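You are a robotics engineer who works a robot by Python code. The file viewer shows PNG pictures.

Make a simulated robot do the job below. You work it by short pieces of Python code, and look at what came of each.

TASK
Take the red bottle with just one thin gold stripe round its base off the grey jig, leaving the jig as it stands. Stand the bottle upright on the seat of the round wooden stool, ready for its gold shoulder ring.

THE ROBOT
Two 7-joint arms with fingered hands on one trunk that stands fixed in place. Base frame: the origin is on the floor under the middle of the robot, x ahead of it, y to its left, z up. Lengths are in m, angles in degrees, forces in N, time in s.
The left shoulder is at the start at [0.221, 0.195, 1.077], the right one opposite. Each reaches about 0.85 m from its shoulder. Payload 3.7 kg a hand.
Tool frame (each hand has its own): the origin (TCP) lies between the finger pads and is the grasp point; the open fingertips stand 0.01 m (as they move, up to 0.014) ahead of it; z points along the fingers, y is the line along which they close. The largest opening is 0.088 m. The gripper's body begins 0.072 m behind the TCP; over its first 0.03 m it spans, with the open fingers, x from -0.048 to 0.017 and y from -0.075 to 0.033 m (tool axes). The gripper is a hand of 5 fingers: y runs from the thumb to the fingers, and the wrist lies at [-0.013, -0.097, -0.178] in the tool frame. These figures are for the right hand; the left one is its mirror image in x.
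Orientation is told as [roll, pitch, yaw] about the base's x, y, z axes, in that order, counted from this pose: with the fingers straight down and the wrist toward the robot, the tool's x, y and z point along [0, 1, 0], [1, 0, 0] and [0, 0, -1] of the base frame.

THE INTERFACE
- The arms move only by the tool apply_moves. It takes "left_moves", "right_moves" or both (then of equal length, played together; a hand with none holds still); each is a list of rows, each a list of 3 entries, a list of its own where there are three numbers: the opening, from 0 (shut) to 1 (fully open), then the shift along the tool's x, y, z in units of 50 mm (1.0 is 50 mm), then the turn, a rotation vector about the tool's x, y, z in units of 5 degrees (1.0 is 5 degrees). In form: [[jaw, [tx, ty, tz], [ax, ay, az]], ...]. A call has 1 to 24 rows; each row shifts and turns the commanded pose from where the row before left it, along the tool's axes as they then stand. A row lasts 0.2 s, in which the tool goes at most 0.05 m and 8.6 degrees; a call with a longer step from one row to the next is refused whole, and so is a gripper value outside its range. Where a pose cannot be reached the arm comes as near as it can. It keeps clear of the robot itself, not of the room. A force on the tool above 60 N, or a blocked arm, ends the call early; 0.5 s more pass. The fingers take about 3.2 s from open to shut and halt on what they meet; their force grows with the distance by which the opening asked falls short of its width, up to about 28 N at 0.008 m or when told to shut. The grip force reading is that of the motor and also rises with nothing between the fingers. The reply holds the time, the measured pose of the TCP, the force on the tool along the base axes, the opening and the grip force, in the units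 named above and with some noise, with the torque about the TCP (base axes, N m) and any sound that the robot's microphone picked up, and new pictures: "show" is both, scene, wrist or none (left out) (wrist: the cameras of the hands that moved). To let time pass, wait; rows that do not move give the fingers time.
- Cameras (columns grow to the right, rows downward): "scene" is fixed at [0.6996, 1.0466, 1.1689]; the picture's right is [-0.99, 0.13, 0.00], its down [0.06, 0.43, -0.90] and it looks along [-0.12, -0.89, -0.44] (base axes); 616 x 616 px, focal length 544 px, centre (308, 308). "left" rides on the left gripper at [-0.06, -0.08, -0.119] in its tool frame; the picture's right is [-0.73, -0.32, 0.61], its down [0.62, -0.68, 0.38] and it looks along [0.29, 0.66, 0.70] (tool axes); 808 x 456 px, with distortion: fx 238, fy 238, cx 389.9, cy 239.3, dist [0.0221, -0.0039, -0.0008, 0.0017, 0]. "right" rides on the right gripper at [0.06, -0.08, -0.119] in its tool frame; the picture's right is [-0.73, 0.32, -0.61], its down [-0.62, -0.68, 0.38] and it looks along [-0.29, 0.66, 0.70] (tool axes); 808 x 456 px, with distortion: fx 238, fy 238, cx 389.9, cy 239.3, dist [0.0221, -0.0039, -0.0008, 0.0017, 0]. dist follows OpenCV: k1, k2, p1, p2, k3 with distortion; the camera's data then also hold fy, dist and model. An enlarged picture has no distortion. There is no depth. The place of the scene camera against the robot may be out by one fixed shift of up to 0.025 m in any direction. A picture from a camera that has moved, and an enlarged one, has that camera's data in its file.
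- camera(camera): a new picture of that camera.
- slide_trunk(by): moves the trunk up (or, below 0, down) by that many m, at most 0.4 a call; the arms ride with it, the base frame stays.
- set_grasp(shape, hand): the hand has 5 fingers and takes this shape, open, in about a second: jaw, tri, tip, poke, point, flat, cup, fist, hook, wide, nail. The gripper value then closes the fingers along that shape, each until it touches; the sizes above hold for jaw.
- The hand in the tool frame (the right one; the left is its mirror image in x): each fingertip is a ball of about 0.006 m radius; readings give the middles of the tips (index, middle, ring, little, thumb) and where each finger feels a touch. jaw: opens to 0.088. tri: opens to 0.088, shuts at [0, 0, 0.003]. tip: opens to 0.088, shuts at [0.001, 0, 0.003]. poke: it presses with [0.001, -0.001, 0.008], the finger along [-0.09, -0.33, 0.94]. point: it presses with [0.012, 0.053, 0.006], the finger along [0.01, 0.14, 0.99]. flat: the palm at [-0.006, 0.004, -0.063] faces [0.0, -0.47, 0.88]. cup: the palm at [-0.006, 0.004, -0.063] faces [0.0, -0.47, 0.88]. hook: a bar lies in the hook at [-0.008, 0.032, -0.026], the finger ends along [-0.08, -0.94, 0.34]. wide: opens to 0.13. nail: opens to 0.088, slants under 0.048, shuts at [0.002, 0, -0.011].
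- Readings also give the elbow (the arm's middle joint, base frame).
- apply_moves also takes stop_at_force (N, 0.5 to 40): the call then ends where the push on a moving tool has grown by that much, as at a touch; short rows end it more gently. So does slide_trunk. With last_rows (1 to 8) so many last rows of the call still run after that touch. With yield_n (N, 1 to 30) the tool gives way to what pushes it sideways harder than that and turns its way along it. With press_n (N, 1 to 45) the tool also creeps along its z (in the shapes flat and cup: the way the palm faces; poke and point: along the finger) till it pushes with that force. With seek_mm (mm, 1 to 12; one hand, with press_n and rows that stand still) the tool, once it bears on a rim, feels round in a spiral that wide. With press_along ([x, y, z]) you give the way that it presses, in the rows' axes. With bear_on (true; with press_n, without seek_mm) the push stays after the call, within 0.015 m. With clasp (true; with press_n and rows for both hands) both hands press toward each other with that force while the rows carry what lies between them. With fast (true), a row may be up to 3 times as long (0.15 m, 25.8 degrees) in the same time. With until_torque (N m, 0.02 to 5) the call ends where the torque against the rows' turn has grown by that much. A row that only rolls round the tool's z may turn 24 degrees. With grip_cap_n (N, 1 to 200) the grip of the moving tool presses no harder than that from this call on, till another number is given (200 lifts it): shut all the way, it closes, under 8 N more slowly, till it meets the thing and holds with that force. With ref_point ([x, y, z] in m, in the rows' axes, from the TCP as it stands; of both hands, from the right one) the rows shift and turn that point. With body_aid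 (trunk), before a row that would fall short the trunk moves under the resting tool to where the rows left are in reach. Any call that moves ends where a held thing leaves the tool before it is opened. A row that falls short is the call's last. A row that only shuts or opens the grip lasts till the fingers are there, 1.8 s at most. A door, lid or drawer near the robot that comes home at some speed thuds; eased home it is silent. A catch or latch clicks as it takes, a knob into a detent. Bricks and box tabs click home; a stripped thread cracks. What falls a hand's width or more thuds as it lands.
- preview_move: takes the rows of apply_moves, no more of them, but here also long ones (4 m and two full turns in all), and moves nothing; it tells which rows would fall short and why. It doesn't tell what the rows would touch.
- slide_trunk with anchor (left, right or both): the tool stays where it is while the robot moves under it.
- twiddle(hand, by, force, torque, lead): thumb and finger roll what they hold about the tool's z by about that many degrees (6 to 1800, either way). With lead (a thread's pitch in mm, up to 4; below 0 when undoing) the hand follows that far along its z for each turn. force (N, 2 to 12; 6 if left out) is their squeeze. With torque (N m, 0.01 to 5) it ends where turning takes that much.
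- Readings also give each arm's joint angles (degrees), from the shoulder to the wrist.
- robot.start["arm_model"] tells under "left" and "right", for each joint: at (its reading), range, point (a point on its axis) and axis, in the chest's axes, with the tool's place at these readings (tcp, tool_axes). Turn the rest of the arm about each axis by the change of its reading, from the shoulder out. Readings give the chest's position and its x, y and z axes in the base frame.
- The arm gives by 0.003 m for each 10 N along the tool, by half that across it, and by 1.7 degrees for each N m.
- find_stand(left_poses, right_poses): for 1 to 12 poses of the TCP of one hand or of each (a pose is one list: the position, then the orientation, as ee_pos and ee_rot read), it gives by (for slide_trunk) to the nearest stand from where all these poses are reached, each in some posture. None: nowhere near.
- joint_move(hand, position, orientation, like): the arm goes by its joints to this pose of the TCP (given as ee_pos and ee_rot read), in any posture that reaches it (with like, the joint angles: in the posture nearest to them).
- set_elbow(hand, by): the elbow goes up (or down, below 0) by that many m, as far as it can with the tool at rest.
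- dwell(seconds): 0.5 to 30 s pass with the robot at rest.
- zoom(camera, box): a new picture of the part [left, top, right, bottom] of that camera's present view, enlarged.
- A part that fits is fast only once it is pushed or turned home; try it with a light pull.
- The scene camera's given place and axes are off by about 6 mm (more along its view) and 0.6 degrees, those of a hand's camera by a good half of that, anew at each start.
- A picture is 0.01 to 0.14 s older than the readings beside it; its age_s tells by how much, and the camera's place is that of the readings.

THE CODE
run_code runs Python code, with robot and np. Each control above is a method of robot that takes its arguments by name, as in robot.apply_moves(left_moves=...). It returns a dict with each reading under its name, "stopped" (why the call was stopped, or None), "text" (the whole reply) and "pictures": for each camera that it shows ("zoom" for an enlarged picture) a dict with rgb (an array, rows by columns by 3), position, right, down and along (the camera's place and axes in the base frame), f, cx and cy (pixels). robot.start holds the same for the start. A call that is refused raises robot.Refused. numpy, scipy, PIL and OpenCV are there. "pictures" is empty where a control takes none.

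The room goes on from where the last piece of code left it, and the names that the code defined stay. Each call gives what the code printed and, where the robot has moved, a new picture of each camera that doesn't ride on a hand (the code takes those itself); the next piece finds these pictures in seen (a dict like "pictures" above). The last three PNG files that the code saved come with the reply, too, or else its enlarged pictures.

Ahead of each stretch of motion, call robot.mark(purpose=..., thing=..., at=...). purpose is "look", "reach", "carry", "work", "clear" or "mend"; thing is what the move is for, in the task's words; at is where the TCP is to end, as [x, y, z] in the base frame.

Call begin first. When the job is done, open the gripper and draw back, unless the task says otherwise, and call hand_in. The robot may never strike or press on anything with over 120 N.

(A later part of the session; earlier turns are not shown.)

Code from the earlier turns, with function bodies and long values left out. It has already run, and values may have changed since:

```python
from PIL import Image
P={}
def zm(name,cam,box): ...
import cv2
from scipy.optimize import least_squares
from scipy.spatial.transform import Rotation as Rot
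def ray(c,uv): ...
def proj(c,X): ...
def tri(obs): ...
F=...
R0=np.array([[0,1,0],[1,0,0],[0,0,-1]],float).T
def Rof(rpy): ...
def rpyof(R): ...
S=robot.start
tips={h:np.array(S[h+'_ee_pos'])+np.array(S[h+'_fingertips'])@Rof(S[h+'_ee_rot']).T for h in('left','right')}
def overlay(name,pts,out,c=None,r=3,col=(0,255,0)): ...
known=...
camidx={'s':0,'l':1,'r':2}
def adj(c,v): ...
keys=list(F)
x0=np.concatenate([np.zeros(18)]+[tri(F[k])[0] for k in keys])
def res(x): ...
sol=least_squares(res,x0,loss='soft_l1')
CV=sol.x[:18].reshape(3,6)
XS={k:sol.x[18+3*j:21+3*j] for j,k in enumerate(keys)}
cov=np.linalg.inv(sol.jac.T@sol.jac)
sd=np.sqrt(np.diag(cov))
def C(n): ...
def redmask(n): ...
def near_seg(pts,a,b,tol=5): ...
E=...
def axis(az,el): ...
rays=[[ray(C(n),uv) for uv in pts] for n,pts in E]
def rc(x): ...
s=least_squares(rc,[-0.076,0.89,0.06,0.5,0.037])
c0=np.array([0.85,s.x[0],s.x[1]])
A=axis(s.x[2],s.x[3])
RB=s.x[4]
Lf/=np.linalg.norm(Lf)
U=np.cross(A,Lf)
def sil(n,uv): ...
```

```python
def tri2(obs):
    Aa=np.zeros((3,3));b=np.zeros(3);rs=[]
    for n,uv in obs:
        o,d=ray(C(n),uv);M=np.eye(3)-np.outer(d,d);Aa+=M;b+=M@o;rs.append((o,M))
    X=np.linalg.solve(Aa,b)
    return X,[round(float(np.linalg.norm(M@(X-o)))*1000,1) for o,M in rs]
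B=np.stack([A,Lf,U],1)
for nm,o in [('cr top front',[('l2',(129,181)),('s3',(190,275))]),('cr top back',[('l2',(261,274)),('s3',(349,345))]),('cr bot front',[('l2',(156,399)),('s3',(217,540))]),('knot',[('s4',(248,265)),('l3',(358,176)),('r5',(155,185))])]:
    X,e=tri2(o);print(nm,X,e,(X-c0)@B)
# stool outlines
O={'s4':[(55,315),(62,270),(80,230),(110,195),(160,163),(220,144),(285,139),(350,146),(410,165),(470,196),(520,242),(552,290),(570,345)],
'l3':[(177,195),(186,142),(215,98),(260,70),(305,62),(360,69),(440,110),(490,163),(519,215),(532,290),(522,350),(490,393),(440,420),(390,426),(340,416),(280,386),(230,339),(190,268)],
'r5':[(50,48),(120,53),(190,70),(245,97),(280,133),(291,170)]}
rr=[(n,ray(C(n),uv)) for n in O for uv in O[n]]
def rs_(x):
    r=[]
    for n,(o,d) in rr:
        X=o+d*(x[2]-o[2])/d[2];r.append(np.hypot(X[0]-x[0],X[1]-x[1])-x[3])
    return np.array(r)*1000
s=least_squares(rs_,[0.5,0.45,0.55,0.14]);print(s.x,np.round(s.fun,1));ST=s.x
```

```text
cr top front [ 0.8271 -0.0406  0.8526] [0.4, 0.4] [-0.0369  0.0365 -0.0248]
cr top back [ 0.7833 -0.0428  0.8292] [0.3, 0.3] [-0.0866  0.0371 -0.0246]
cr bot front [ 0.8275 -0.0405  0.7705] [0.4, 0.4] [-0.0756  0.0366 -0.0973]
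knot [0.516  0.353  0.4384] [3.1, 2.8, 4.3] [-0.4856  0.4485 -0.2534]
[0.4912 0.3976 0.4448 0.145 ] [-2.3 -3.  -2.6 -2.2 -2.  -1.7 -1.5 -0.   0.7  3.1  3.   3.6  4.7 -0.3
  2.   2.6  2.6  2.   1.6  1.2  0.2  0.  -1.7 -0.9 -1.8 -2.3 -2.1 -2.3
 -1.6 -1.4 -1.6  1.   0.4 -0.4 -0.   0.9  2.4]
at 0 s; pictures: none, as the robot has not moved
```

```python
AM=robot.start['arm_model']
CP=np.array(S['chest position']);CA=np.array(S['chest axes']).T
def fk(q,h='left',cp=None,ca=None,full=False):
    cp=CP if cp is None else cp; ca=CA if ca is None else ca
    m=AM[h];R=np.eye(3);t=np.zeros(3);pts=[]
    for i in range(7):
        p=np.array(m['point'][i]);a=np.array(m['axis'][i]);a=a/np.linalg.norm(a)
        pts.append(cp+ca@(R@p+t))
        Ri=Rot.from_rotvec(a*np.radians(q[i]-m['at'][i])).as_matrix()
        t=R@(p-Ri@p)+t;R=R@Ri
    pos=cp+ca@(R@np.array(m['tcp'])+t);Rt=ca@R@np.array(m['tool_axes']).T
    return (pos,Rt,np.array(pts)) if full else (pos,Rt)
q0=np.array(S['left_joint angles'])
print(fk(q0,full=True))
def ik(pos,Rt,qs,h='left',w=0.002):
    rg=np.array(AM[h]['range']);mid=rg.mean(1);hw=(rg[:,1]-rg[:,0])/2
    def f(q):
        p,R=fk(q,h)
        return np.concatenate([(p-pos)*100,Rot.from_matrix(R@Rt.T).as_rotvec()*20,0.1*((q-mid)/hw)**3,w*(q-qs)/3])
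    s=least_squares(f,np.clip(qs,rg[:,0]+.1,rg[:,1]-.1),bounds=(rg[:,0],rg[:,1]))
    return s.x,np.linalg.norm(s.fun[:6])
def Rg(phi,sg=-1):
    ph=np.radians(phi);z=-(np.cos(ph)*U+np.sin(ph)*Lf);x=sg*A
    return np.stack([x,np.cross(z,x),z],1)
def Rs(yaw,sg=-1):
    y=np.radians(yaw);z=np.array([np.cos(y),np.sin(y),0]);x=np.array([0,0,sg*1.])
    return np.stack([x,np.cross(z,x),z],1)
np.set_printoptions(precision=3,linewidth=160)
for sg in(-1,1):
  print('sg',sg)
  for phi in(-30,0,30,45,60,75,90,105):
    R=Rg(phi,sg);pos=c0+0.02*A+0.007*R[:,2]
    q,e=ik(pos,R,q0);pts=fk(q,full=True)[2]
    print(phi,np.round(q),round(e,2),'elbow',pts[3],'wrist',pts[5],'turn',round(np.degrees(Rot.from_matrix(R@R0.T).magnitude())))
  for yaw in(-120,-90,-60,-30,0,30,60,90):
    R=Rs(yaw,sg);pos=np.array([0.49,0.40,0.565])
    q,e=ik(pos,R,q0);pts=fk(q,full=True)[2]
    print('stool',yaw,np.round(q),round(e,2),'elbow',pts[3],'wrist',pts[5])
```

```text
(array([0.5099, 0.3106, 1.0777]), array([[ 0.002 ,  1.    , -0.002 ],
       [ 1.    , -0.0021, -0.    ],
       [-0.0001, -0.002 , -1.    ]]), array([[0.2206, 0.1255, 1.0763],
       [0.2206, 0.1955, 1.0763],
       [0.2449, 0.29  , 1.0549],
       [0.3202, 0.5109, 1.029 ],
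       [0.3626, 0.4644, 1.1102],
       [0.4134, 0.3234, 1.2557],
       [0.4465, 0.3234, 1.2117]]))
sg -1
-30 [ 117.  -23.  -90.   27.   23. -110.  144.] 8.12 elbow [0.512 0.038 1.034] wrist [ 0.731 -0.178  1.002] turn 107
0 [122. -23. -90.  21.  43. -94. 145.] 2.41 elbow [0.515 0.038 1.06 ] wrist [ 0.755 -0.155  1.046] turn 97
30 [112.  -7. -59.  48.  31. -91. 140.] 0.0 elbow [0.541 0.128 1.013] wrist [ 0.763 -0.08   1.068] turn 93
45 [105.  -1. -51.  59.  34. -84. 135.] 0.0 elbow [0.539 0.165 0.978] wrist [ 0.764 -0.029  1.062] turn 94
60 [100.   3. -44.  63.  43. -76. 127.] 0.0 elbow [0.531 0.19  0.952] wrist [0.77  0.019 1.045] turn 97
75 [ 97.   5. -39.  61.  56. -67. 116.] 0.0 elbow [0.523 0.206 0.935] wrist [0.783 0.06  1.017] turn 101
90 [ 95.   5. -36.  55.  74. -61.  99.] 0.0 elbow [0.52  0.21  0.928] wrist [0.8   0.092 0.981] turn 107
105 [ 96.   2. -29.  40.  90. -63.  77.] 0.0 elbow [0.523 0.19  0.933] wrist [0.821 0.113 0.939] turn 114
stool -120 [  57.   38.  -23.   11.  125. -109.  -55.] 5.75 elbow [0.345 0.393 0.838] wrist [0.461 0.576 0.617]
stool -90 [  48.   34.   20.   11.  111. -102.  -50.] 2.08 elbow [0.305 0.388 0.816] wrist [0.382 0.566 0.576]
stool -60 [ 30.  47. -47.  44.  34.  74. 109.] 0.0 elbow [0.216 0.423 0.832] wrist [0.317 0.506 0.552]
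stool -30 [ 10.  36. -18.  67.  48.  55.  85.] 0.0 elbow [0.129 0.385 0.817] wrist [0.288 0.405 0.552]
stool 0 [ 9. 13.  1. 76. 59. 49. 59.] 0.0 elbow [0.1   0.273 0.774] wrist [0.312 0.303 0.552]
stool 30 [ 19. -23.  34.  99. -89. -27. 172.] 7.89 elbow [0.158 0.081 0.769] wrist [0.388 0.249 0.651]
stool 60 [ 28. -16.  22.  90. -90. -72. 172.] 9.03 elbow [0.207 0.112 0.753] wrist [0.481 0.213 0.653]
stool 90 [  74.   12. -110.   22.   55. -115. -111.] 0.0 elbow [0.419 0.238 0.811] wrist [0.587 0.222 0.552]
sg 1
-30 [120. -11. -70.  34.  53. -72. -44.] 0.0 elbow [0.542 0.106 1.054] wrist [ 0.786 -0.081  1.08 ] turn 87
0 [109.   4. -55.  54.  67. -61. -58.] 0.0 elbow [0.545 0.192 0.995] wrist [0.792 0.018 1.058] turn 90
30 [100.   2. -32.  45.  89. -62. -93.] 0.0 elbow [0.531 0.189 0.953] wrist [0.821 0.092 0.995] turn 101
45 [ 104.   -4.  -16.   23.   96.  -72. -116.] 0.0 elbow [0.538 0.162 0.979] wrist [0.842 0.113 0.954] turn 108
60 [ 106.   -6.  -10.   11.  105.  -79. -129.] 1.98 elbow [0.542 0.158 0.993] wrist [0.839 0.123 0.916] turn 116
75 [ 103.   -5.  -15.   11.  120.  -84. -133.] 4.51 elbow [0.537 0.158 0.976] wrist [0.829 0.123 0.884] turn 125
90 [ 100.   -6.  -17.   11.  132.  -89. -135.] 7.19 elbow [0.532 0.155 0.961] wrist [0.819 0.117 0.855] turn 135
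105 [  98.   -6.  -18.   11.  142.  -94. -135.] 9.92 elbow [0.526 0.149 0.949] wrist [0.808 0.105 0.831] turn 145
stool -120 [  87.   31. -147.   18.  155. -115.   85.] 7.36 elbow [0.437 0.351 0.875] wrist [0.622 0.475 0.661]
stool -90 [  34.   41.    1.   68.  109. -115. -172.] 18.71 elbow [0.246 0.416 0.827] wrist [0.517 0.516 0.719]
stool -60 [ 65.  43. -98.  13.  -0. 115. -66.] 3.98 elbow [0.345 0.402 0.845] wrist [0.461 0.581 0.622]
stool -30 [ 51.  41. -64.  11.   0. 110. -59.] 0.26 elbow [0.304 0.392 0.819] wrist [0.383 0.571 0.581]
stool 0 [ 17.  48. -27.  58.   9.  71. -64.] 0.0 elbow [0.173 0.432 0.845] wrist [0.312 0.497 0.578]
stool 30 [ 39.  58. -83.  76. -98. -78.  73.] 0.0 elbow [0.235 0.461 0.874] wrist [0.288 0.395 0.578]
stool 60 [ 32.  49. -67.  84. -76. -84.  52.] 0.0 elbow [0.216 0.428 0.837] wrist [0.317 0.294 0.578]
stool 90 [ 30.  34. -48.  80. -66. -93.  38.] 0.0 elbow [0.214 0.362 0.787] wrist [0.393 0.222 0.578]
at 0 s; pictures: none, as the robot has not moved
```

```python
def rows_from(p,R,poses,jaws):
    rows=[]
    if np.isscalar(jaws): jaws=[jaws]*len(poses)
    for (p2,R2),j in zip(poses,jaws):
        t=R.T@(p2-p)/0.05;a=np.degrees(Rot.from_matrix(R.T@R2).as_rotvec())/5
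        rows.append([float(j),[float(v) for v in t],[float(v) for v in a]]);p,R=p2,R2
    return rows
def slerp(Ra,Rb,s): return Ra@Rot.from_rotvec(s*Rot.from_matrix(Ra.T@Rb).as_rotvec()).as_matrix()
def ease(n,k=0.25):
    t=(np.arange(n)+0.5)/n;v=np.minimum(1,np.minimum(t,1-t)/k);return np.cumsum(v)/v.sum()
def bez(cp,s):
    cp=[np.array(c,float) for c in cp]
    while len(cp)>1: cp=[a*(1-s)+b*s for a,b in zip(cp,cp[1:])]
    return cp[0]
def bez_arc(cp,ss):
    u=np.linspace(0,1,400);pts=np.array([bez(cp,x) for x in u]);L=np.r_[0,np.cumsum(np.linalg.norm(np.diff(pts,axis=0),axis=1))]
    return [bez(cp,np.interp(s*L[-1],L,u)) for s in ss]
def mx(rows): return max(np.linalg.norm(r[1]) for r in rows)*50,max(np.linalg.norm(r[2]) for r in rows)*5
p_s=np.array(S['left_ee_pos']);R_s=Rof(S['left_ee_rot'])
for sg,phi,yaw in[(1,0,10),(-1,20,-30)]:
    RG=Rg(phi,sg);PG=c0+0.02*A+0.007*RG[:,2];PP=PG-0.09*RG[:,2]
    ps=[(PP,RG),(PG,RG),(PG+0.013*U,RG),(PG+0.013*U-0.08*A,RG),(PG+0.06*U-0.12*A,RG),(np.array([0.56,0.25,0.8]),slerp(RG,Rs(yaw,sg),0.7)),(np.array([0.49,0.4,0.65]),Rs(yaw,sg)),(np.array([0.49,0.4,0.565]),Rs(yaw,sg))]
    r=robot.preview_move(left_moves=rows_from(p_s,R_s,ps,1));print(r)
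zm('s7','scene',[380,0,560,150]);
```

```text
{'stopped': None, 'text': 'every row is in reach\nleft fingertips at the last pose, as now bent (base frame): [[0.502, 0.352, 0.561], [0.503, 0.351, 0.575], [0.5, 0.35, 0.589], [0.484, 0.35, 0.602], [0.484, 0.449, 0.566]]', 'every row is in reach': '', 'left fingertips at the last pose, as now bent (base frame)': [[0.502, 0.352, 0.561], [0.503, 0.351, 0.575], [0.5, 0.35, 0.589], [0.484, 0.35, 0.602], [0.484, 0.449, 0.566]], 'pictures': {}}
{'stopped': None, 'text': 'every row is in reach\nleft fingertips at the last pose, as now bent (base frame): [[0.517, 0.441, 0.571], [0.519, 0.441, 0.557], [0.516, 0.443, 0.543], [0.501, 0.449, 0.53], [0.467, 0.356, 0.566]]', 'every row is in reach': '', 'left fingertips at the last pose, as now bent (base frame)': [[0.517, 0.441, 0.571], [0.519, 0.441, 0.557], [0.516, 0.443, 0.543], [0.501, 0.449, 0.53], [0.467, 0.356, 0.566]], 'pictures': {}}
s7 {'position': array([0.7  , 1.047, 1.169]), 'right': array([-0.992,  0.128,  0.   ]), 'down': array([ 0.056,  0.432, -0.9  ]), 'along': array([-0.116, -0.893, -0.436]), 'f': 1859.9, 'cx': -246.4, 'cy': 1054.0, 'age_s': 0.047} (616, 616, 3)
at 0 s; pictures: scene, s7.png
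```

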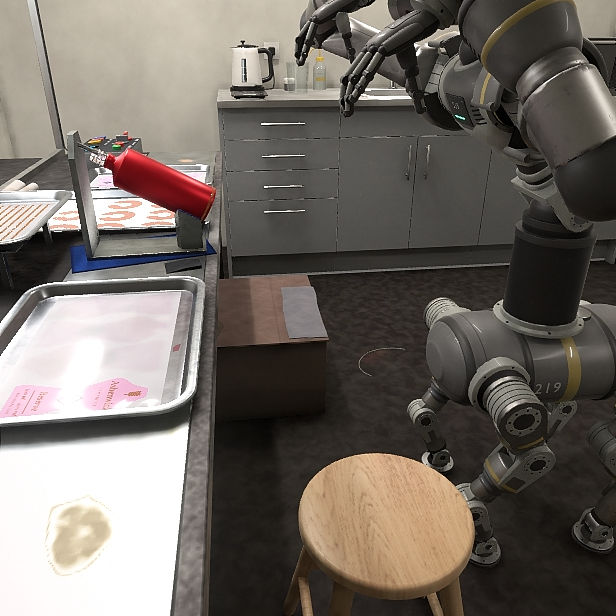

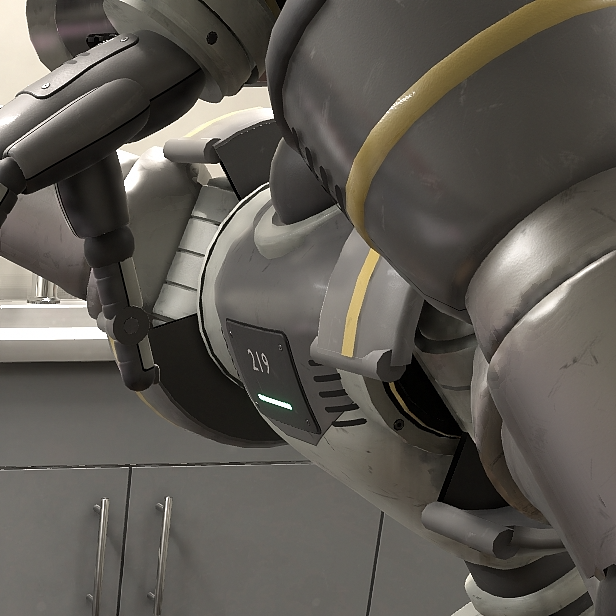

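```python
RG=Rg(0,1);PG=c0+0.012*A+0.007*RG[:,2];PP=PG-0.075*RG[:,2]
robot.mark(purpose='reach',thing='red bottle with one thin gold stripe',at=[float(v) for v in PG])
r=robot.set_grasp(shape='wide',hand='left');print(r['text'])
p_c=np.array(r['left_ee_pos']);R_c=Rof(r['left_ee_rot'])
ss=ease(18)
pts=bez_arc([p_c,p_c+np.array([0.13,-0.1,0.0]),PP+0.11*U+np.array([0,0.03,0]),PP],ss)
poses=[(p,slerp(R_c,RG,s)) for p,s in zip(pts,ss)]
rows=rows_from(p_c,R_c,poses,list(1-0.15*ss));print(mx(rows))
pv=robot.preview_move(left_moves=rows);print(pv['text'])
if 'every row is in reach' in pv['text']:
    r=robot.apply_moves(left_moves=rows,show='wrist');print(r['text'])
    p_c,R_c=poses[-1]
    P['l5']=r['pictures']['left'];Image.fromarray(P['l5']['rgb']).save('l5.png')
    zm('s8','scene',[50,50,290,290])
```

```text
time_s: 0.9
left_ee_pos: [0.5093, 0.3106, 1.0777]
left_ee_rot: [0.0, 0.1, 0.0]
left_wrist_force: [0.6, 0.0, 0.2]
left_wrist_torque: [-0.01, 0.03, 0.0]
left_gripper_width: 0.1266
left_grip_force: 0.1
left_shape: wide
left_fingertips: [[-0.0046, 0.069, -0.0104], [0.0087, 0.0683, -0.0092], [0.0236, 0.0685, -0.0117], [0.0367, 0.0617, -0.0285], [0.0002, -0.0706, -0.0121]]
left_joint angles: [84.4, 71.1, 3.5, 136.7, 88.4, -114.2, 47.7]
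left_elbow: [0.3206, 0.5122, 1.0288]
right_ee_pos: [0.524, -0.0634, 1.123]
right_ee_rot: [0.0, 0.0, 0.1]
right_wrist_force: [0.0, -0.2, -0.2]
right_wrist_torque: [0.01, 0.0, -0.01]
right_gripper_width: 0.0877
right_grip_force: 0.0
right_shape: jaw
right_fingertips: [[0.0051, 0.0493, 0.0022], [-0.0086, 0.0503, 0.0022], [-0.0234, 0.0493, 0.0005], [-0.0357, 0.0477, -0.0151], [-0.0003, -0.0491, 0.0013]]
right_joint angles: [144.6, 32.8, -59.6, 129.7, 90.9, -115.2, 93.0]
right_elbow: [0.4922, -0.354, 1.1882]
trunk travel left (down, up): [-0.104, 0.311]
chest position: [0.2043, 0.0005, 1.0879]
chest axes: [[0.8131, 0.0, -0.5821], [0.0, 1.0, 0.0], [0.5821, 0.0, 0.8131]]
(np.float64(39.26049052725752), np.float64(6.650248832317049))
every row is in reach
left fingertips at the last pose, as now bent (base frame): [[0.825, -0.147, 0.965], [0.837, -0.146, 0.971], [0.849, -0.144, 0.979], [0.853, -0.138, 1.001], [0.82, -0.008, 0.969]]
time_s: 4.8
left_ee_pos: [0.8287, -0.0771, 0.9581]
left_ee_rot: [28.1, -0.3, -86.5]
left_wrist_force: [0.1, 0.0, -0.1]
left_wrist_torque: [0.03, 0.01, 0.02]
left_gripper_width: 0.1116
left_grip_force: 0.2
left_shape: wide
left_fingertips: [[-0.0048, 0.0609, -0.0045], [0.0092, 0.0609, -0.003], [0.023, 0.0609, -0.0073], [0.0362, 0.0577, -0.0243], [0.0004, -0.0618, -0.0053]]
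left_joint angles: [112.4, 9.6, -57.6, 69.7, 67.9, -67.1, -44.5]
left_elbow: [0.5451, 0.2261, 1.0143]
right_ee_pos: [0.524, -0.0635, 1.123]
right_ee_rot: [0.0, 0.0, 0.1]
right_wrist_force: [0.2, 0.5, -0.3]
right_wrist_torque: [-0.02, 0.0, -0.02]
right_gripper_width: 0.0877
right_grip_force: 0.0
right_shape: jaw
right_fingertips: [[0.0051, 0.0493, 0.0022], [-0.0086, 0.0503, 0.0022], [-0.0234, 0.0493, 0.0005], [-0.0357, 0.0477, -0.0151], [-0.0003, -0.0491, 0.0013]]
right_joint angles: [144.7, 32.8, -59.5, 129.6, 91.0, -115.2, 93.0]
right_elbow: [0.4927, -0.3532, 1.1862]
left joints allow a turn about the tool's z of: [50.0, -170.0]
trunk travel left (down, up): [-0.104, 0.311]
chest position: [0.2047, 0.0005, 1.0875]
chest axes: [[0.8123, 0.0, -0.5833], [0.0, 1.0, 0.0], [0.5833, 0.0, 0.8123]]
s8 {'position': array([0.7  , 1.047, 1.169]), 'right': array([-0.992,  0.128,  0.   ]), 'down': array([ 0.056,  0.432, -0.9  ]), 'along': array([-0.116, -0.893, -0.436]), 'f': 1394.9, 'cx': 662.2, 'cy': 662.2, 'age_s': 0.054} (616, 616, 3)
at 5 s; pictures: scene, l5.png, s8.png
```

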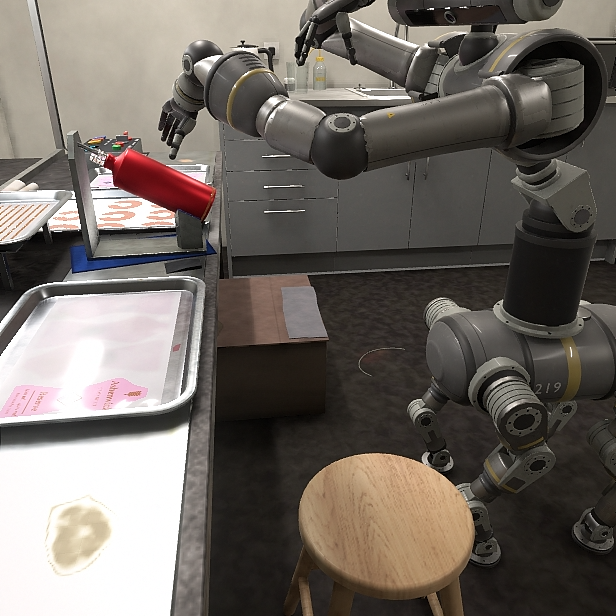

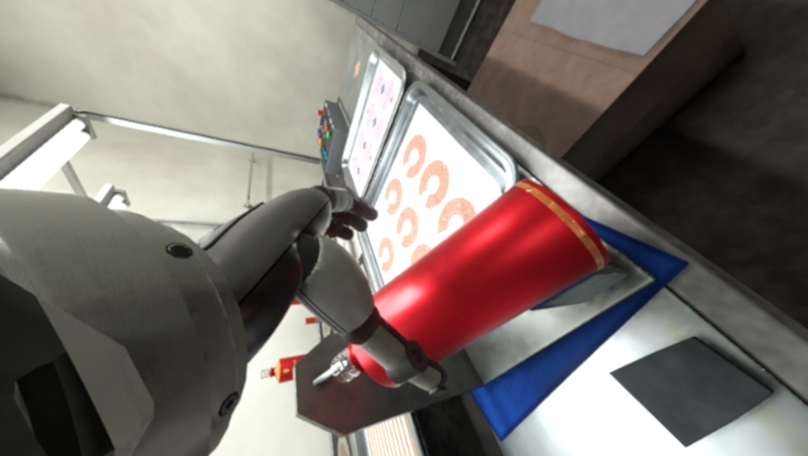

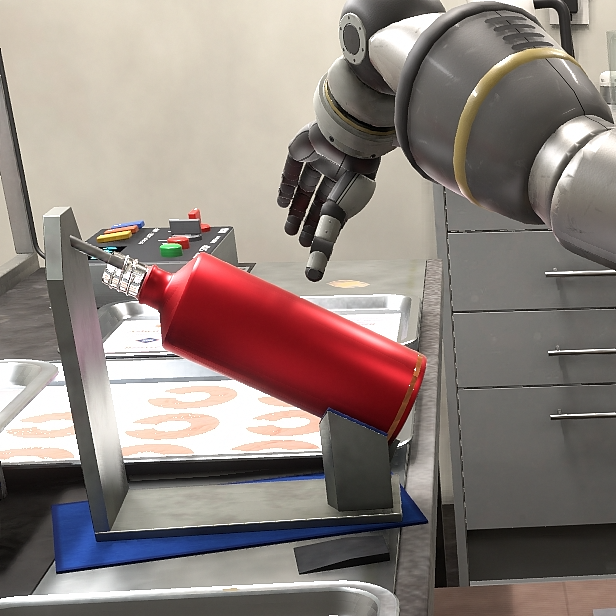

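```python
R1=r
tips1=np.array(r['left_ee_pos'])+np.array(r['left_fingertips'])@Rof(r['left_ee_rot']).T
def camR(c): return np.stack([c['right'],c['down'],c['along']],1)
def adjn(n,v):
    base={'s':'s0','l':'l0','r':'r0'}[n[0]]
    M=camR(P[n])@np.linalg.inv(camR(P[base]))
    return adj(P[n],np.r_[M@v[:3],M@v[3:]])
def C(n): return adjn(n,CV[camidx[n[0]]])
zm('l6','left',[300,150,800,456]);zm('s9','scene',[140,100,210,170]);zm('l7','left',[280,320,420,440])
def circ(t,rad,n=24,c=None,a=None):
    th=np.linspace(0,2*np.pi,n,endpoint=False)
    c=c0 if c is None else c;a=A if a is None else a
    l=np.cross([0.01,0,1],a);l/=np.linalg.norm(l);u=np.cross(a,l)
    return c+t*a+rad*(np.outer(np.cos(th),l)+np.outer(np.sin(th),u))
model=np.vstack([circ(-0.093,RB),circ(0,RB),circ(0.091,RB),circ(0.1487,0.012,12),np.array(list(XS.values()))])
overlay('l6',model,'l6.png',C('l6'),2);overlay('l7',model,'l7.png',C('l7'),2);overlay('s9',tips1,'s9.png',C('s9'))
print(proj(C('s9'),tips1))
```

```text
l6 {'position': array([ 0.716, -0.001,  1.035]), 'right': array([-0.374,  0.297, -0.879]), 'down': array([ 0.686,  0.727, -0.047]), 'along': array([ 0.625, -0.62 , -0.475]), 'f': 358.1, 'cx': 180.4, 'cy': 133.5, 'age_s': 0.034} (455, 808, 3)
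s9 {'position': array([0.7  , 1.047, 1.169]), 'right': array([-0.992,  0.128,  0.   ]), 'down': array([ 0.056,  0.432, -0.9  ]), 'along': array([-0.116, -0.893, -0.436]), 'f': 4782.6, 'cx': 1478.4, 'cy': 1830.4, 'age_s': 0.054} (616, 616, 3)
l7 {'position': array([ 0.716, -0.001,  1.035]), 'right': array([-0.374,  0.297, -0.879]), 'down': array([ 0.686,  0.727, -0.047]), 'along': array([ 0.625, -0.62 , -0.475]), 'f': 917.9, 'cx': 557.4, 'cy': -310.2, 'age_s': 0.034} (455, 808, 3)
[[326.067 410.563]
 [266.92  389.306]
 [217.559 345.361]
 [190.177 253.348]
 [290.143 499.712]]
at 5 s; pictures: l6.png, l7.png, s9.png
```

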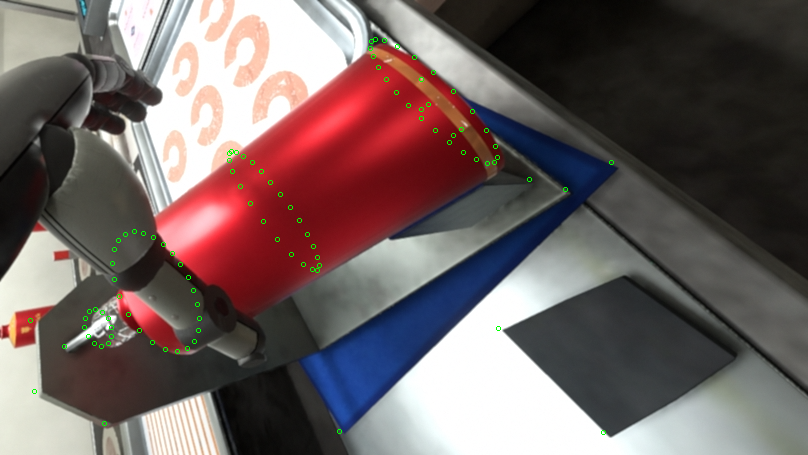

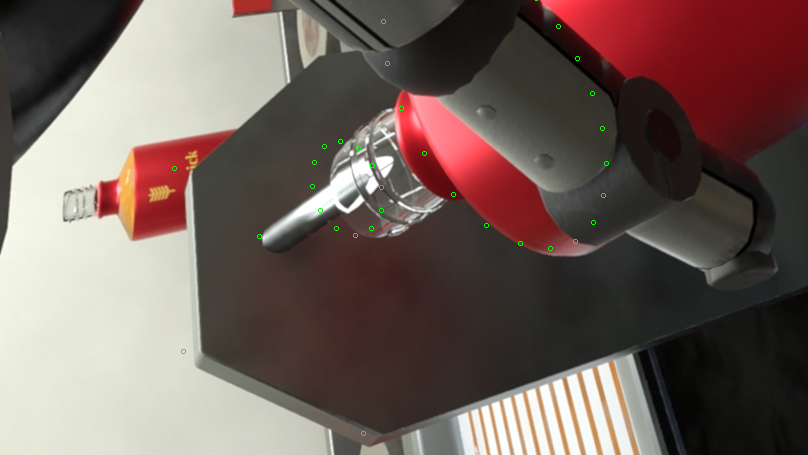

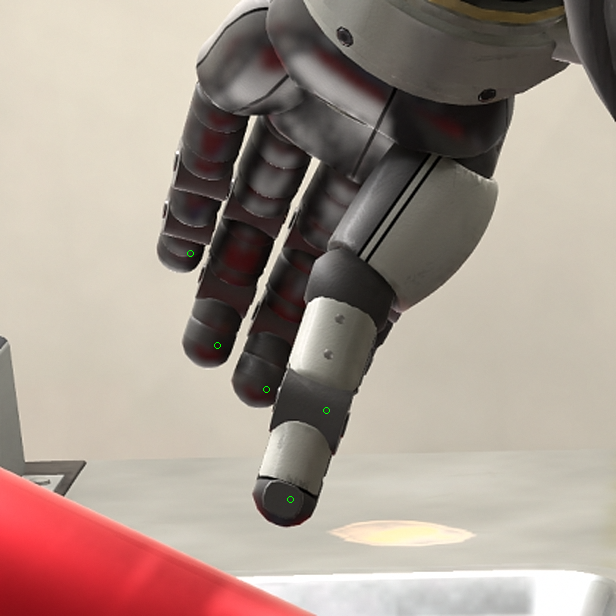

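```python
F['mat'].append(('l6',(617,167)));F['matfar'].append(('l6',(345,434)));F['baseL'].append(('l6',(568,192)))
F['sq1'].append(('l6',(610,437)));F['sq2'].append(('l6',(503,330)));F['pin'].append(('l7',(270,241)))
F['topL'].append(('l7',(201,354)));F['topR'].append(('l7',(193,174)));F['shL'].append(('l7',(381,436)))
known+=[('s9',(286,499),tips1[4],4),('s9',(259,381),tips1[1],5),('s9',(209,341),tips1[2],5),('s9',(181,249),tips1[3],5)]
def res(x):
    r=[]
    for i,(sp,sa) in enumerate([(0.013,0.5),(0.003,0.3),(0.003,0.3)]):
        r+=list(x[6*i:6*i+3]/sp)+list(x[6*i+3:6*i+6]/np.radians(sa))
    for n,uv,X,s in known:
        i=camidx[n[0]];r+=list((proj(adjn(n,x[6*i:6*i+6]),X)[0]-uv)/(s*1.5))
    Xs={}
    for j,k in enumerate(keys):
        X=x[18+3*j:21+3*j];Xs[k]=X
        for n,uv in F[k]:
            i=camidx[n[0]];r+=list((proj(adjn(n,x[6*i:6*i+6]),X)[0]-uv)/(1.3 if n=='l6' else 2.5))
    for a,b in [('baseL','baseR'),('mat','matfar'),('topL','topR'),('lipL','lipR')]:
        r.append((Xs[a][2]-Xs[b][2])/0.001)
    return np.array(r)
sol=least_squares(res,sol.x,loss='soft_l1')
CV=sol.x[:18].reshape(3,6);np.set_printoptions(precision=4)
print(CV[:,:3],np.degrees(CV[:,3:]));print(np.round(res(sol.x),1))
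XS={k:sol.x[18+3*j:21+3*j] for j,k in enumerate(keys)}
cov=np.linalg.inv(sol.jac.T@sol.jac);sd=np.sqrt(np.diag(cov))
for j,k in enumerate(keys): print(k,XS[k],sd[18+3*j:21+3*j])
def contour(n):
    cs,_=cv2.findContours(redmask(n).astype(np.uint8),cv2.RETR_EXTERNAL,cv2.CHAIN_APPROX_NONE);return max(cs,key=cv2.contourArea)[:,0].astype(float)
cl=contour('l6')
E+=[('l6',near_seg(cl,(165,211),(360,55))),('l6',near_seg(cl,(262,310),(385,240)))]
rays=[[ray(C(n),uv) for uv in pts] for n,pts in E]
s=least_squares(rc,[-0.076,0.89,0.06,0.5,0.037]);print(s.x,np.degrees(s.x[2:4]),np.std(s.fun))
c0=np.array([0.85,s.x[0],s.x[1]]);A=axis(s.x[2],s.x[3]);RB=s.x[4]
Lf=np.cross([0,0,1],A);Lf/=np.linalg.norm(Lf);U=np.cross(A,Lf);B=np.stack([A,Lf,U],1)
for nm,n,uv in [('base top','s3',(452,133)),('shoulder top','s2',(565,205)),('mouth top','s2',(258,201)),('mouth bot','s2',(217,302)),
 ('pin root top','s2',(110,146)),('pin root bot','s2',(112,186)),('pin top','s2',(250,209)),('pin bot','s2',(236,243))]:
    print(nm,sil(n,uv))
for k in('lipL','lipR','lipLi','lipRi','pin'): print(k,(XS[k]-c0)@B)
rr=[(n,ray(C(n),uv)) for n in O for uv in O[n]]
s=least_squares(rs_,[0.5,0.45,0.55,0.14]);print(s.x,np.round(s.fun,1));ST=s.x
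```

```text
[[ 0.0036 -0.0014 -0.0077]
 [-0.0052 -0.0015  0.0043]
 [-0.0002 -0.0016 -0.0011]] [[0.569  0.124  0.1005]
 [0.267  0.0965 0.1195]
 [0.1292 0.2954 0.1437]]
[ 0.3 -0.1 -0.6  1.1  0.2  0.2 -1.7 -0.5  1.4  0.9  0.3  0.4 -0.1 -0.5 -0.4  0.4  1.   0.5  0.3 -0.   0.1 -0.1 -0.2 -0.4  0.4 -0.2  0.8  1.3  0.6  0.6  0.4
  0.2  0.5 -0.4  0.2  1.1 -0.1 -0.4  0.5  0.6  0.5  0.   0.6  0.   0.2  0.5  0.8  0.1 -0.5  0.   0.6  0.   0.1  0.2  0.3 -0.4  0.3 -0.  -0.4  0.4 -0.2 -0.3
 -0.1 -0.2 -0.1 -0.8 -0.8  0.7 -0.1  0.8 -0.  -0.1 -0.1 -0.2  0.3 -0.  -0.2 -0.1 -0.3  0.3  0.1 -0.4 -0.3 -0.2  0.1  0.   0.  -0.1 -0.2 -0.2 -0.1  0.2 -0.3
  0.1 -0.2 -1.4  1.1 -0.1 -0.1  0.4 -0.1 -0.1 -0.1  0.2  0.  -0.4  0.1  1.  -1.1 -0.3  0.3 -0.2  0.2  0.8 -0.6  0.1 -0.3  0.1 -0.2 -0.1  0.1 -0.1 -0.1 -0.1
 -0.1 -0.1  0.2  0.2  0.3  0.2 -0.1  0.1  0.1  0.1 -0.3  0.3 -0.6 -0.3  0.2 -0.2  0.   0.4]
baseL [ 0.7758 -0.0289  0.7699] [0.0011 0.001  0.0013]
baseR [ 0.7819 -0.1268  0.7697] [0.0011 0.0013 0.0014]
mat [ 0.7553 -0.0299  0.7608] [0.001  0.001  0.0014]
matfar [1.0255 0.0433 0.7611] [0.0021 0.0017 0.0015]
lipL [ 0.7746 -0.0678  0.8183] [0.001  0.0011 0.0013]
lipR [ 0.7764 -0.0894  0.8179] [0.0013 0.0013 0.0015]
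lipLi [ 0.7787 -0.0672  0.8209] [0.0016 0.0013 0.0018]
lipRi [ 0.7806 -0.089   0.8201] [0.0016 0.0014 0.0019]
pin [ 1.0019 -0.0641  0.9815] [0.0014 0.0018 0.0011]
topL [ 1.0002 -0.0424  1.0013] [0.0014 0.0018 0.001 ]
topR [ 1.004  -0.0862  1.0013] [0.0014 0.0019 0.0011]
shL [ 0.9988 -0.0147  0.9613] [0.0014 0.0017 0.001 ]
sq1 [0.8476 0.067  0.7614] [0.0014 0.0011 0.0016]
sq2 [0.8561 0.0148 0.762 ] [0.0015 0.0012 0.0018]
crL [ 0.7831 -0.0407  0.771 ] [0.0012 0.0011 0.0014]
[-0.0734  0.8926  0.0595  0.493   0.0385] [ 3.4098 28.2491] 0.4254122376531982
base top [-0.0948 -0.038 ]
shoulder top [ 0.0888 -0.0389]
mouth top [ 0.1464 -0.0116]
mouth bot [0.1465 0.0121]
pin root top [ 0.1773 -0.0091]
pin root bot [ 0.1741 -0.0015]
pin top [ 0.1473 -0.0093]
pin bot [ 0.1474 -0.0013]
lipL [-0.1012  0.01   -0.03  ]
lipR [-0.1009 -0.0117 -0.0306]
lipLi [-0.0963  0.0104 -0.0297]
lipRi [-0.0961 -0.0115 -0.0306]
pin [0.1761 0.0002 0.0062]
[0.4895 0.4002 0.448  0.1449] [-1.5 -1.9 -1.5 -1.1 -1.  -0.9 -1.   0.1  0.4  2.3  1.7  1.9  2.6  0.2  2.1  2.3  2.   1.3  0.8  0.6 -0.2 -0.2 -1.7 -0.7 -1.4 -1.6 -1.1 -1.2 -0.3 -0.2 -0.6
 -0.5 -1.  -1.6 -0.8  0.8  2.8]
at 5 s; pictures: none, as the robot has not moved
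```

```python
def st(r,ks=('time_s','left_ee_pos','left_ee_rot','left_wrist_force','left_wrist_torque','left_gripper_width','left_grip_force')):
    print('stopped:',r['stopped'])
    print('\n'.join(l for l in r['text'].split('\n') if not l.startswith('right_') and not l.startswith('chest axes')))
RG=Rg(0,1);PG=c0+0.010*A+0.007*RG[:,2]
ss=ease(6)
dv=PG-p_c;dz=(dv@RG[:,2])*RG[:,2];dl=dv-dz
poses=[(p_c+dz*s+dl*min(1,2*s),slerp(R_c,RG,min(1,2*s))) for s in ss]
rows=rows_from(p_c,R_c,poses,list(0.85-0.11*ss))
r=robot.apply_moves(left_moves=rows,stop_at_force=4,show='wrist');st(r)
p_c,R_c=poses[-1]
P['l8']=r['pictures']['left'];Image.fromarray(P['l8']['rgb']).save('l8.png')
zm('s10','scene',[50,110,240,300]);
```

```text
stopped: None
time_s: 8.3
left_ee_pos: [0.8625, -0.0724, 0.893]
left_ee_rot: [28.0, -0.2, -86.4]
left_wrist_force: [0.7, -0.4, 0.0]
left_wrist_torque: [0.02, 0.01, -0.04]
left_gripper_width: 0.0964
left_grip_force: 0.0
left_shape: wide
left_fingertips: [[-0.0047, 0.0541, 0.0001], [0.0089, 0.054, 0.0008], [0.0232, 0.0544, -0.0024], [0.0373, 0.0518, -0.0185], [-0.0001, -0.0536, -0.0018]]
left_joint angles: [108.6, 5.8, -57.6, 57.3, 68.2, -60.2, -55.0]
left_elbow: [0.5462, 0.2047, 0.9943]
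left joints allow a turn about the tool's z of: [30.0, -150.0]
trunk travel left (down, up): [-0.104, 0.311]
chest position: [0.2046, 0.0005, 1.0875]
s10 {'position': array([0.6996, 1.0466, 1.1689]), 'right': array([-0.9917,  0.1284,  0.    ]), 'down': array([ 0.056 ,  0.4321, -0.9001]), 'along': array([-0.1156, -0.8926, -0.4357]), 'f': 1762.0, 'cx': 836.5, 'cy': 641.9, 'age_s': 0.027} (616, 616, 3)
at 8 s; pictures: scene, l8.png, s10.png
```

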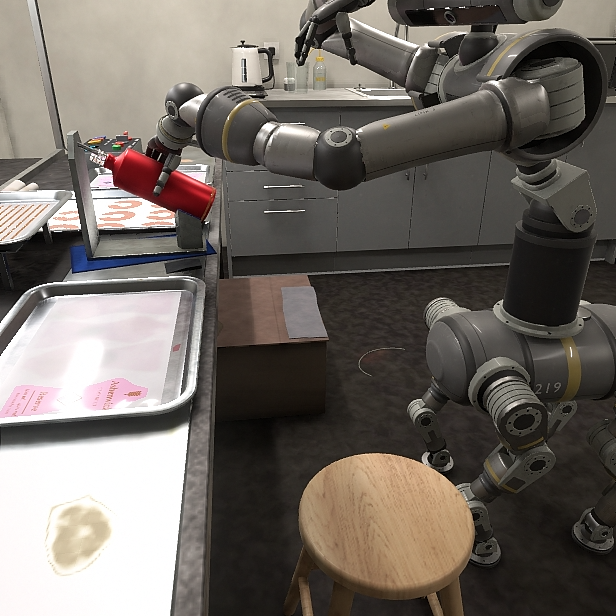

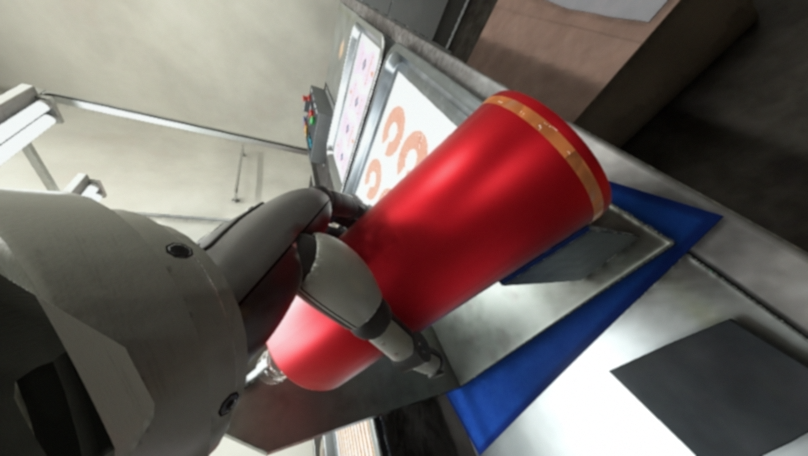

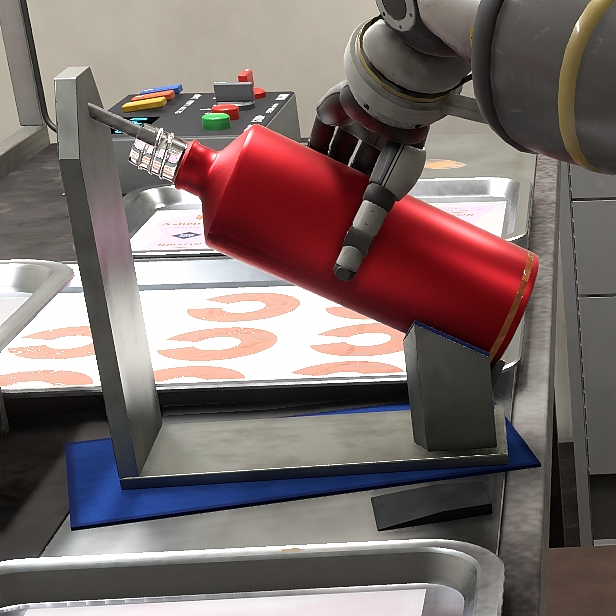

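```python
Z=[0,0,0]
r=robot.apply_moves(left_moves=[[0,Z,Z],[0,Z,Z]],show='wrist');st(r)
P['l9']=r['pictures']['left'];Image.fromarray(P['l9']['rgb']).save('l9.png')
zm('s11','scene',[50,110,240,300]);zm('s12','scene',[65,125,135,195]);
```

```text
stopped: None
time_s: 9.9
left_ee_pos: [0.8626, -0.0717, 0.8929]
left_ee_rot: [28.0, -0.1, -86.5]
left_wrist_force: [-0.9, 0.2, 2.7]
left_mean force: [-0.12, -0.72, 1.26]
left_wrist_torque: [0.03, 0.09, -0.07]
left_gripper_width: 0.0765
left_grip_force: 27.9
left_shape: wide
left_fingertips: [[-0.0054, 0.0458, 0.0031], [0.0084, 0.0436, 0.003], [0.0232, 0.0439, 0.0003], [0.0361, 0.0473, -0.0166], [0.0002, -0.0427, 0.0027]]
left_touch: [[-0.0057, 0.0409, -0.0149], [0.0092, 0.0405, 0.0024], [0.0224, 0.0415, -0.0006], -, [-0.0012, -0.0364, -0.015]]
left_joint angles: [108.6, 5.9, -57.6, 57.3, 68.3, -60.4, -55.1]
left_elbow: [0.5462, 0.2047, 0.9943]
left joints allow a turn about the tool's z of: [30.0, -150.0]
trunk travel left (down, up): [-0.104, 0.311]
chest position: [0.2044, 0.0005, 1.0876]
s11 {'position': array([0.6996, 1.0466, 1.1689]), 'right': array([-0.9917,  0.1284,  0.    ]), 'down': array([ 0.056 ,  0.4321, -0.9001]), 'along': array([-0.1156, -0.8926, -0.4357]), 'f': 1762.0, 'cx': 836.5, 'cy': 641.9, 'age_s': 0.023} (616, 616, 3)
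s12 {'position': array([0.6996, 1.0466, 1.1689]), 'right': array([-0.9917,  0.1284,  0.    ]), 'down': array([ 0.056 ,  0.4321, -0.9001]), 'along': array([-0.1156, -0.8926, -0.4357]), 'f': 4782.6, 'cx': 2138.4, 'cy': 1610.4, 'age_s': 0.023} (616, 616, 3)
at 10 s; pictures: scene, l9.png, s11.png, s12.png
```

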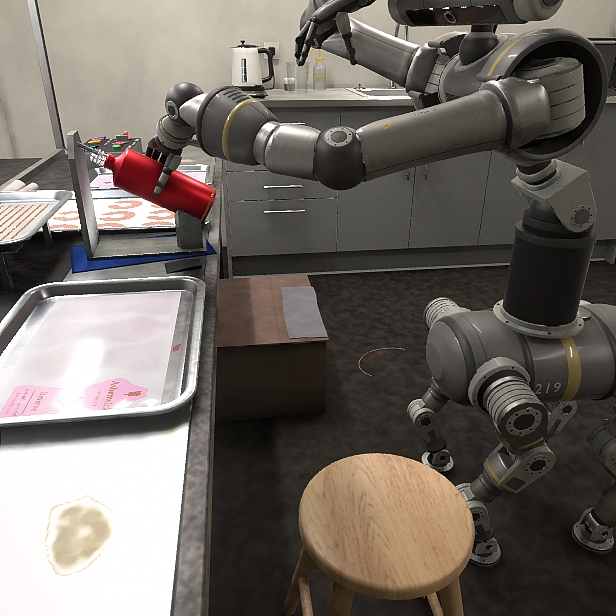

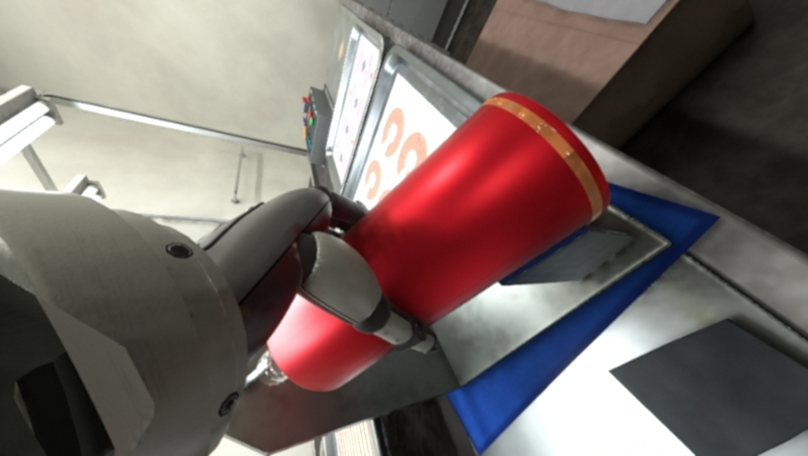

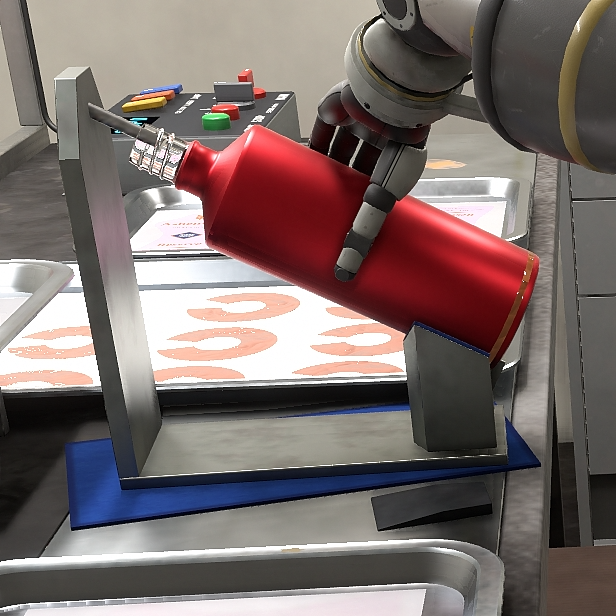

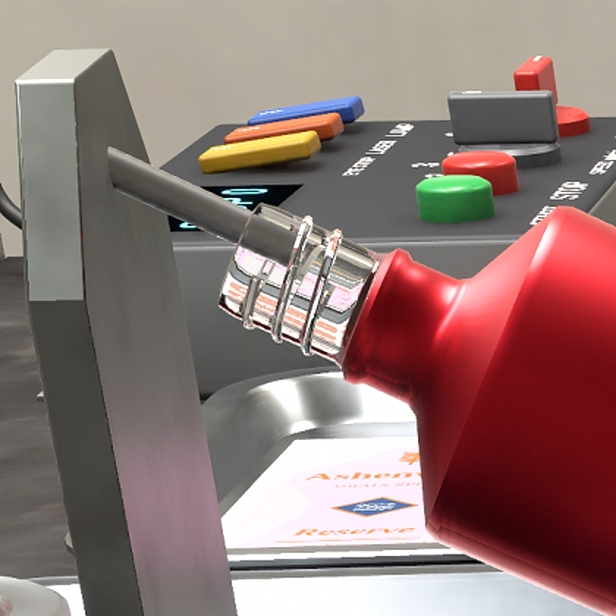

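```python
PS=np.array([ST[0],ST[1],0.452+0.106])
robot.mark(purpose='carry',thing='red bottle, off the grey jig to the seat of the round wooden stool',at=[float(v) for v in PS])
N0=c0+0.13*A
def lifted(s,up=0.0058,ang=2.8):
    Q=Rot.from_rotvec(Lf*np.radians(ang*s)).as_matrix()
    return N0+Q@(PG-N0)+s*(up*U+0.001*A),Q@RG
poses=[lifted(s) for s in ease(4)]
r=robot.apply_moves(left_moves=rows_from(p_c,R_c,poses,0),stop_at_force=12,show='wrist');st(r)
p_c,R_c=poses[-1]
P['l10']=r['pictures']['left']
zm('s13','scene',[150,170,240,260]);zm('s14','scene',[65,125,135,195]);zm('l11','left',[210,310,350,430]);
```

```text
stopped: None
time_s: 11.2
left_ee_pos: [0.8594, -0.0723, 0.9009]
left_ee_rot: [25.4, 0.0, -86.5]
left_wrist_force: [-1.4, 0.3, -5.0]
left_wrist_torque: [-0.02, 0.03, -0.01]
left_gripper_width: 0.0775
left_grip_force: 28.3
left_shape: wide
left_fingertips: [[-0.0058, 0.0456, 0.0032], [0.0086, 0.0439, 0.0041], [0.0232, 0.0439, 0.0003], [0.0367, 0.0486, -0.0164], [-0.001, -0.0432, 0.0023]]
left_touch: [[-0.0059, 0.0396, -0.01], [0.0092, 0.0401, 0.003], [0.0228, 0.04, -0.0006], -, [-0.0022, -0.0392, -0.004]]
left_joint angles: [109.9, 5.4, -56.9, 56.2, 70.0, -63.3, -54.9]
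left_elbow: [0.5481, 0.2026, 1.0009]
left joints allow a turn about the tool's z of: [30.0, -150.0]
trunk travel left (down, up): [-0.104, 0.311]
chest position: [0.2048, 0.0, 1.0865]
s13 {'position': array([0.6996, 1.0466, 1.1689]), 'right': array([-0.9917,  0.1284,  0.    ]), 'down': array([ 0.056 ,  0.4321, -0.9001]), 'along': array([-0.1156, -0.8926, -0.4357]), 'f': 3719.8, 'cx': 1081.4, 'cy': 944.5, 'age_s': 0.054} (616, 616, 3)
s14 {'position': array([0.6996, 1.0466, 1.1689]), 'right': array([-0.9917,  0.1284,  0.    ]), 'down': array([ 0.056 ,  0.4321, -0.9001]), 'along': array([-0.1156, -0.8926, -0.4357]), 'f': 4782.6, 'cx': 2138.4, 'cy': 1610.4, 'age_s': 0.054} (616, 616, 3)
l11 {'position': array([0.7491, 0.0025, 0.9832]), 'right': array([-0.414 ,  0.3015, -0.8588]), 'down': array([ 0.686 ,  0.7235, -0.0767]), 'along': array([ 0.5983, -0.621 , -0.5064]), 'f': 913.4, 'cx': 822.6, 'cy': -269.4, 'age_s': 0.035} (455, 808, 3)
at 11 s; pictures: scene, s13.png, s14.png, l11.png
```

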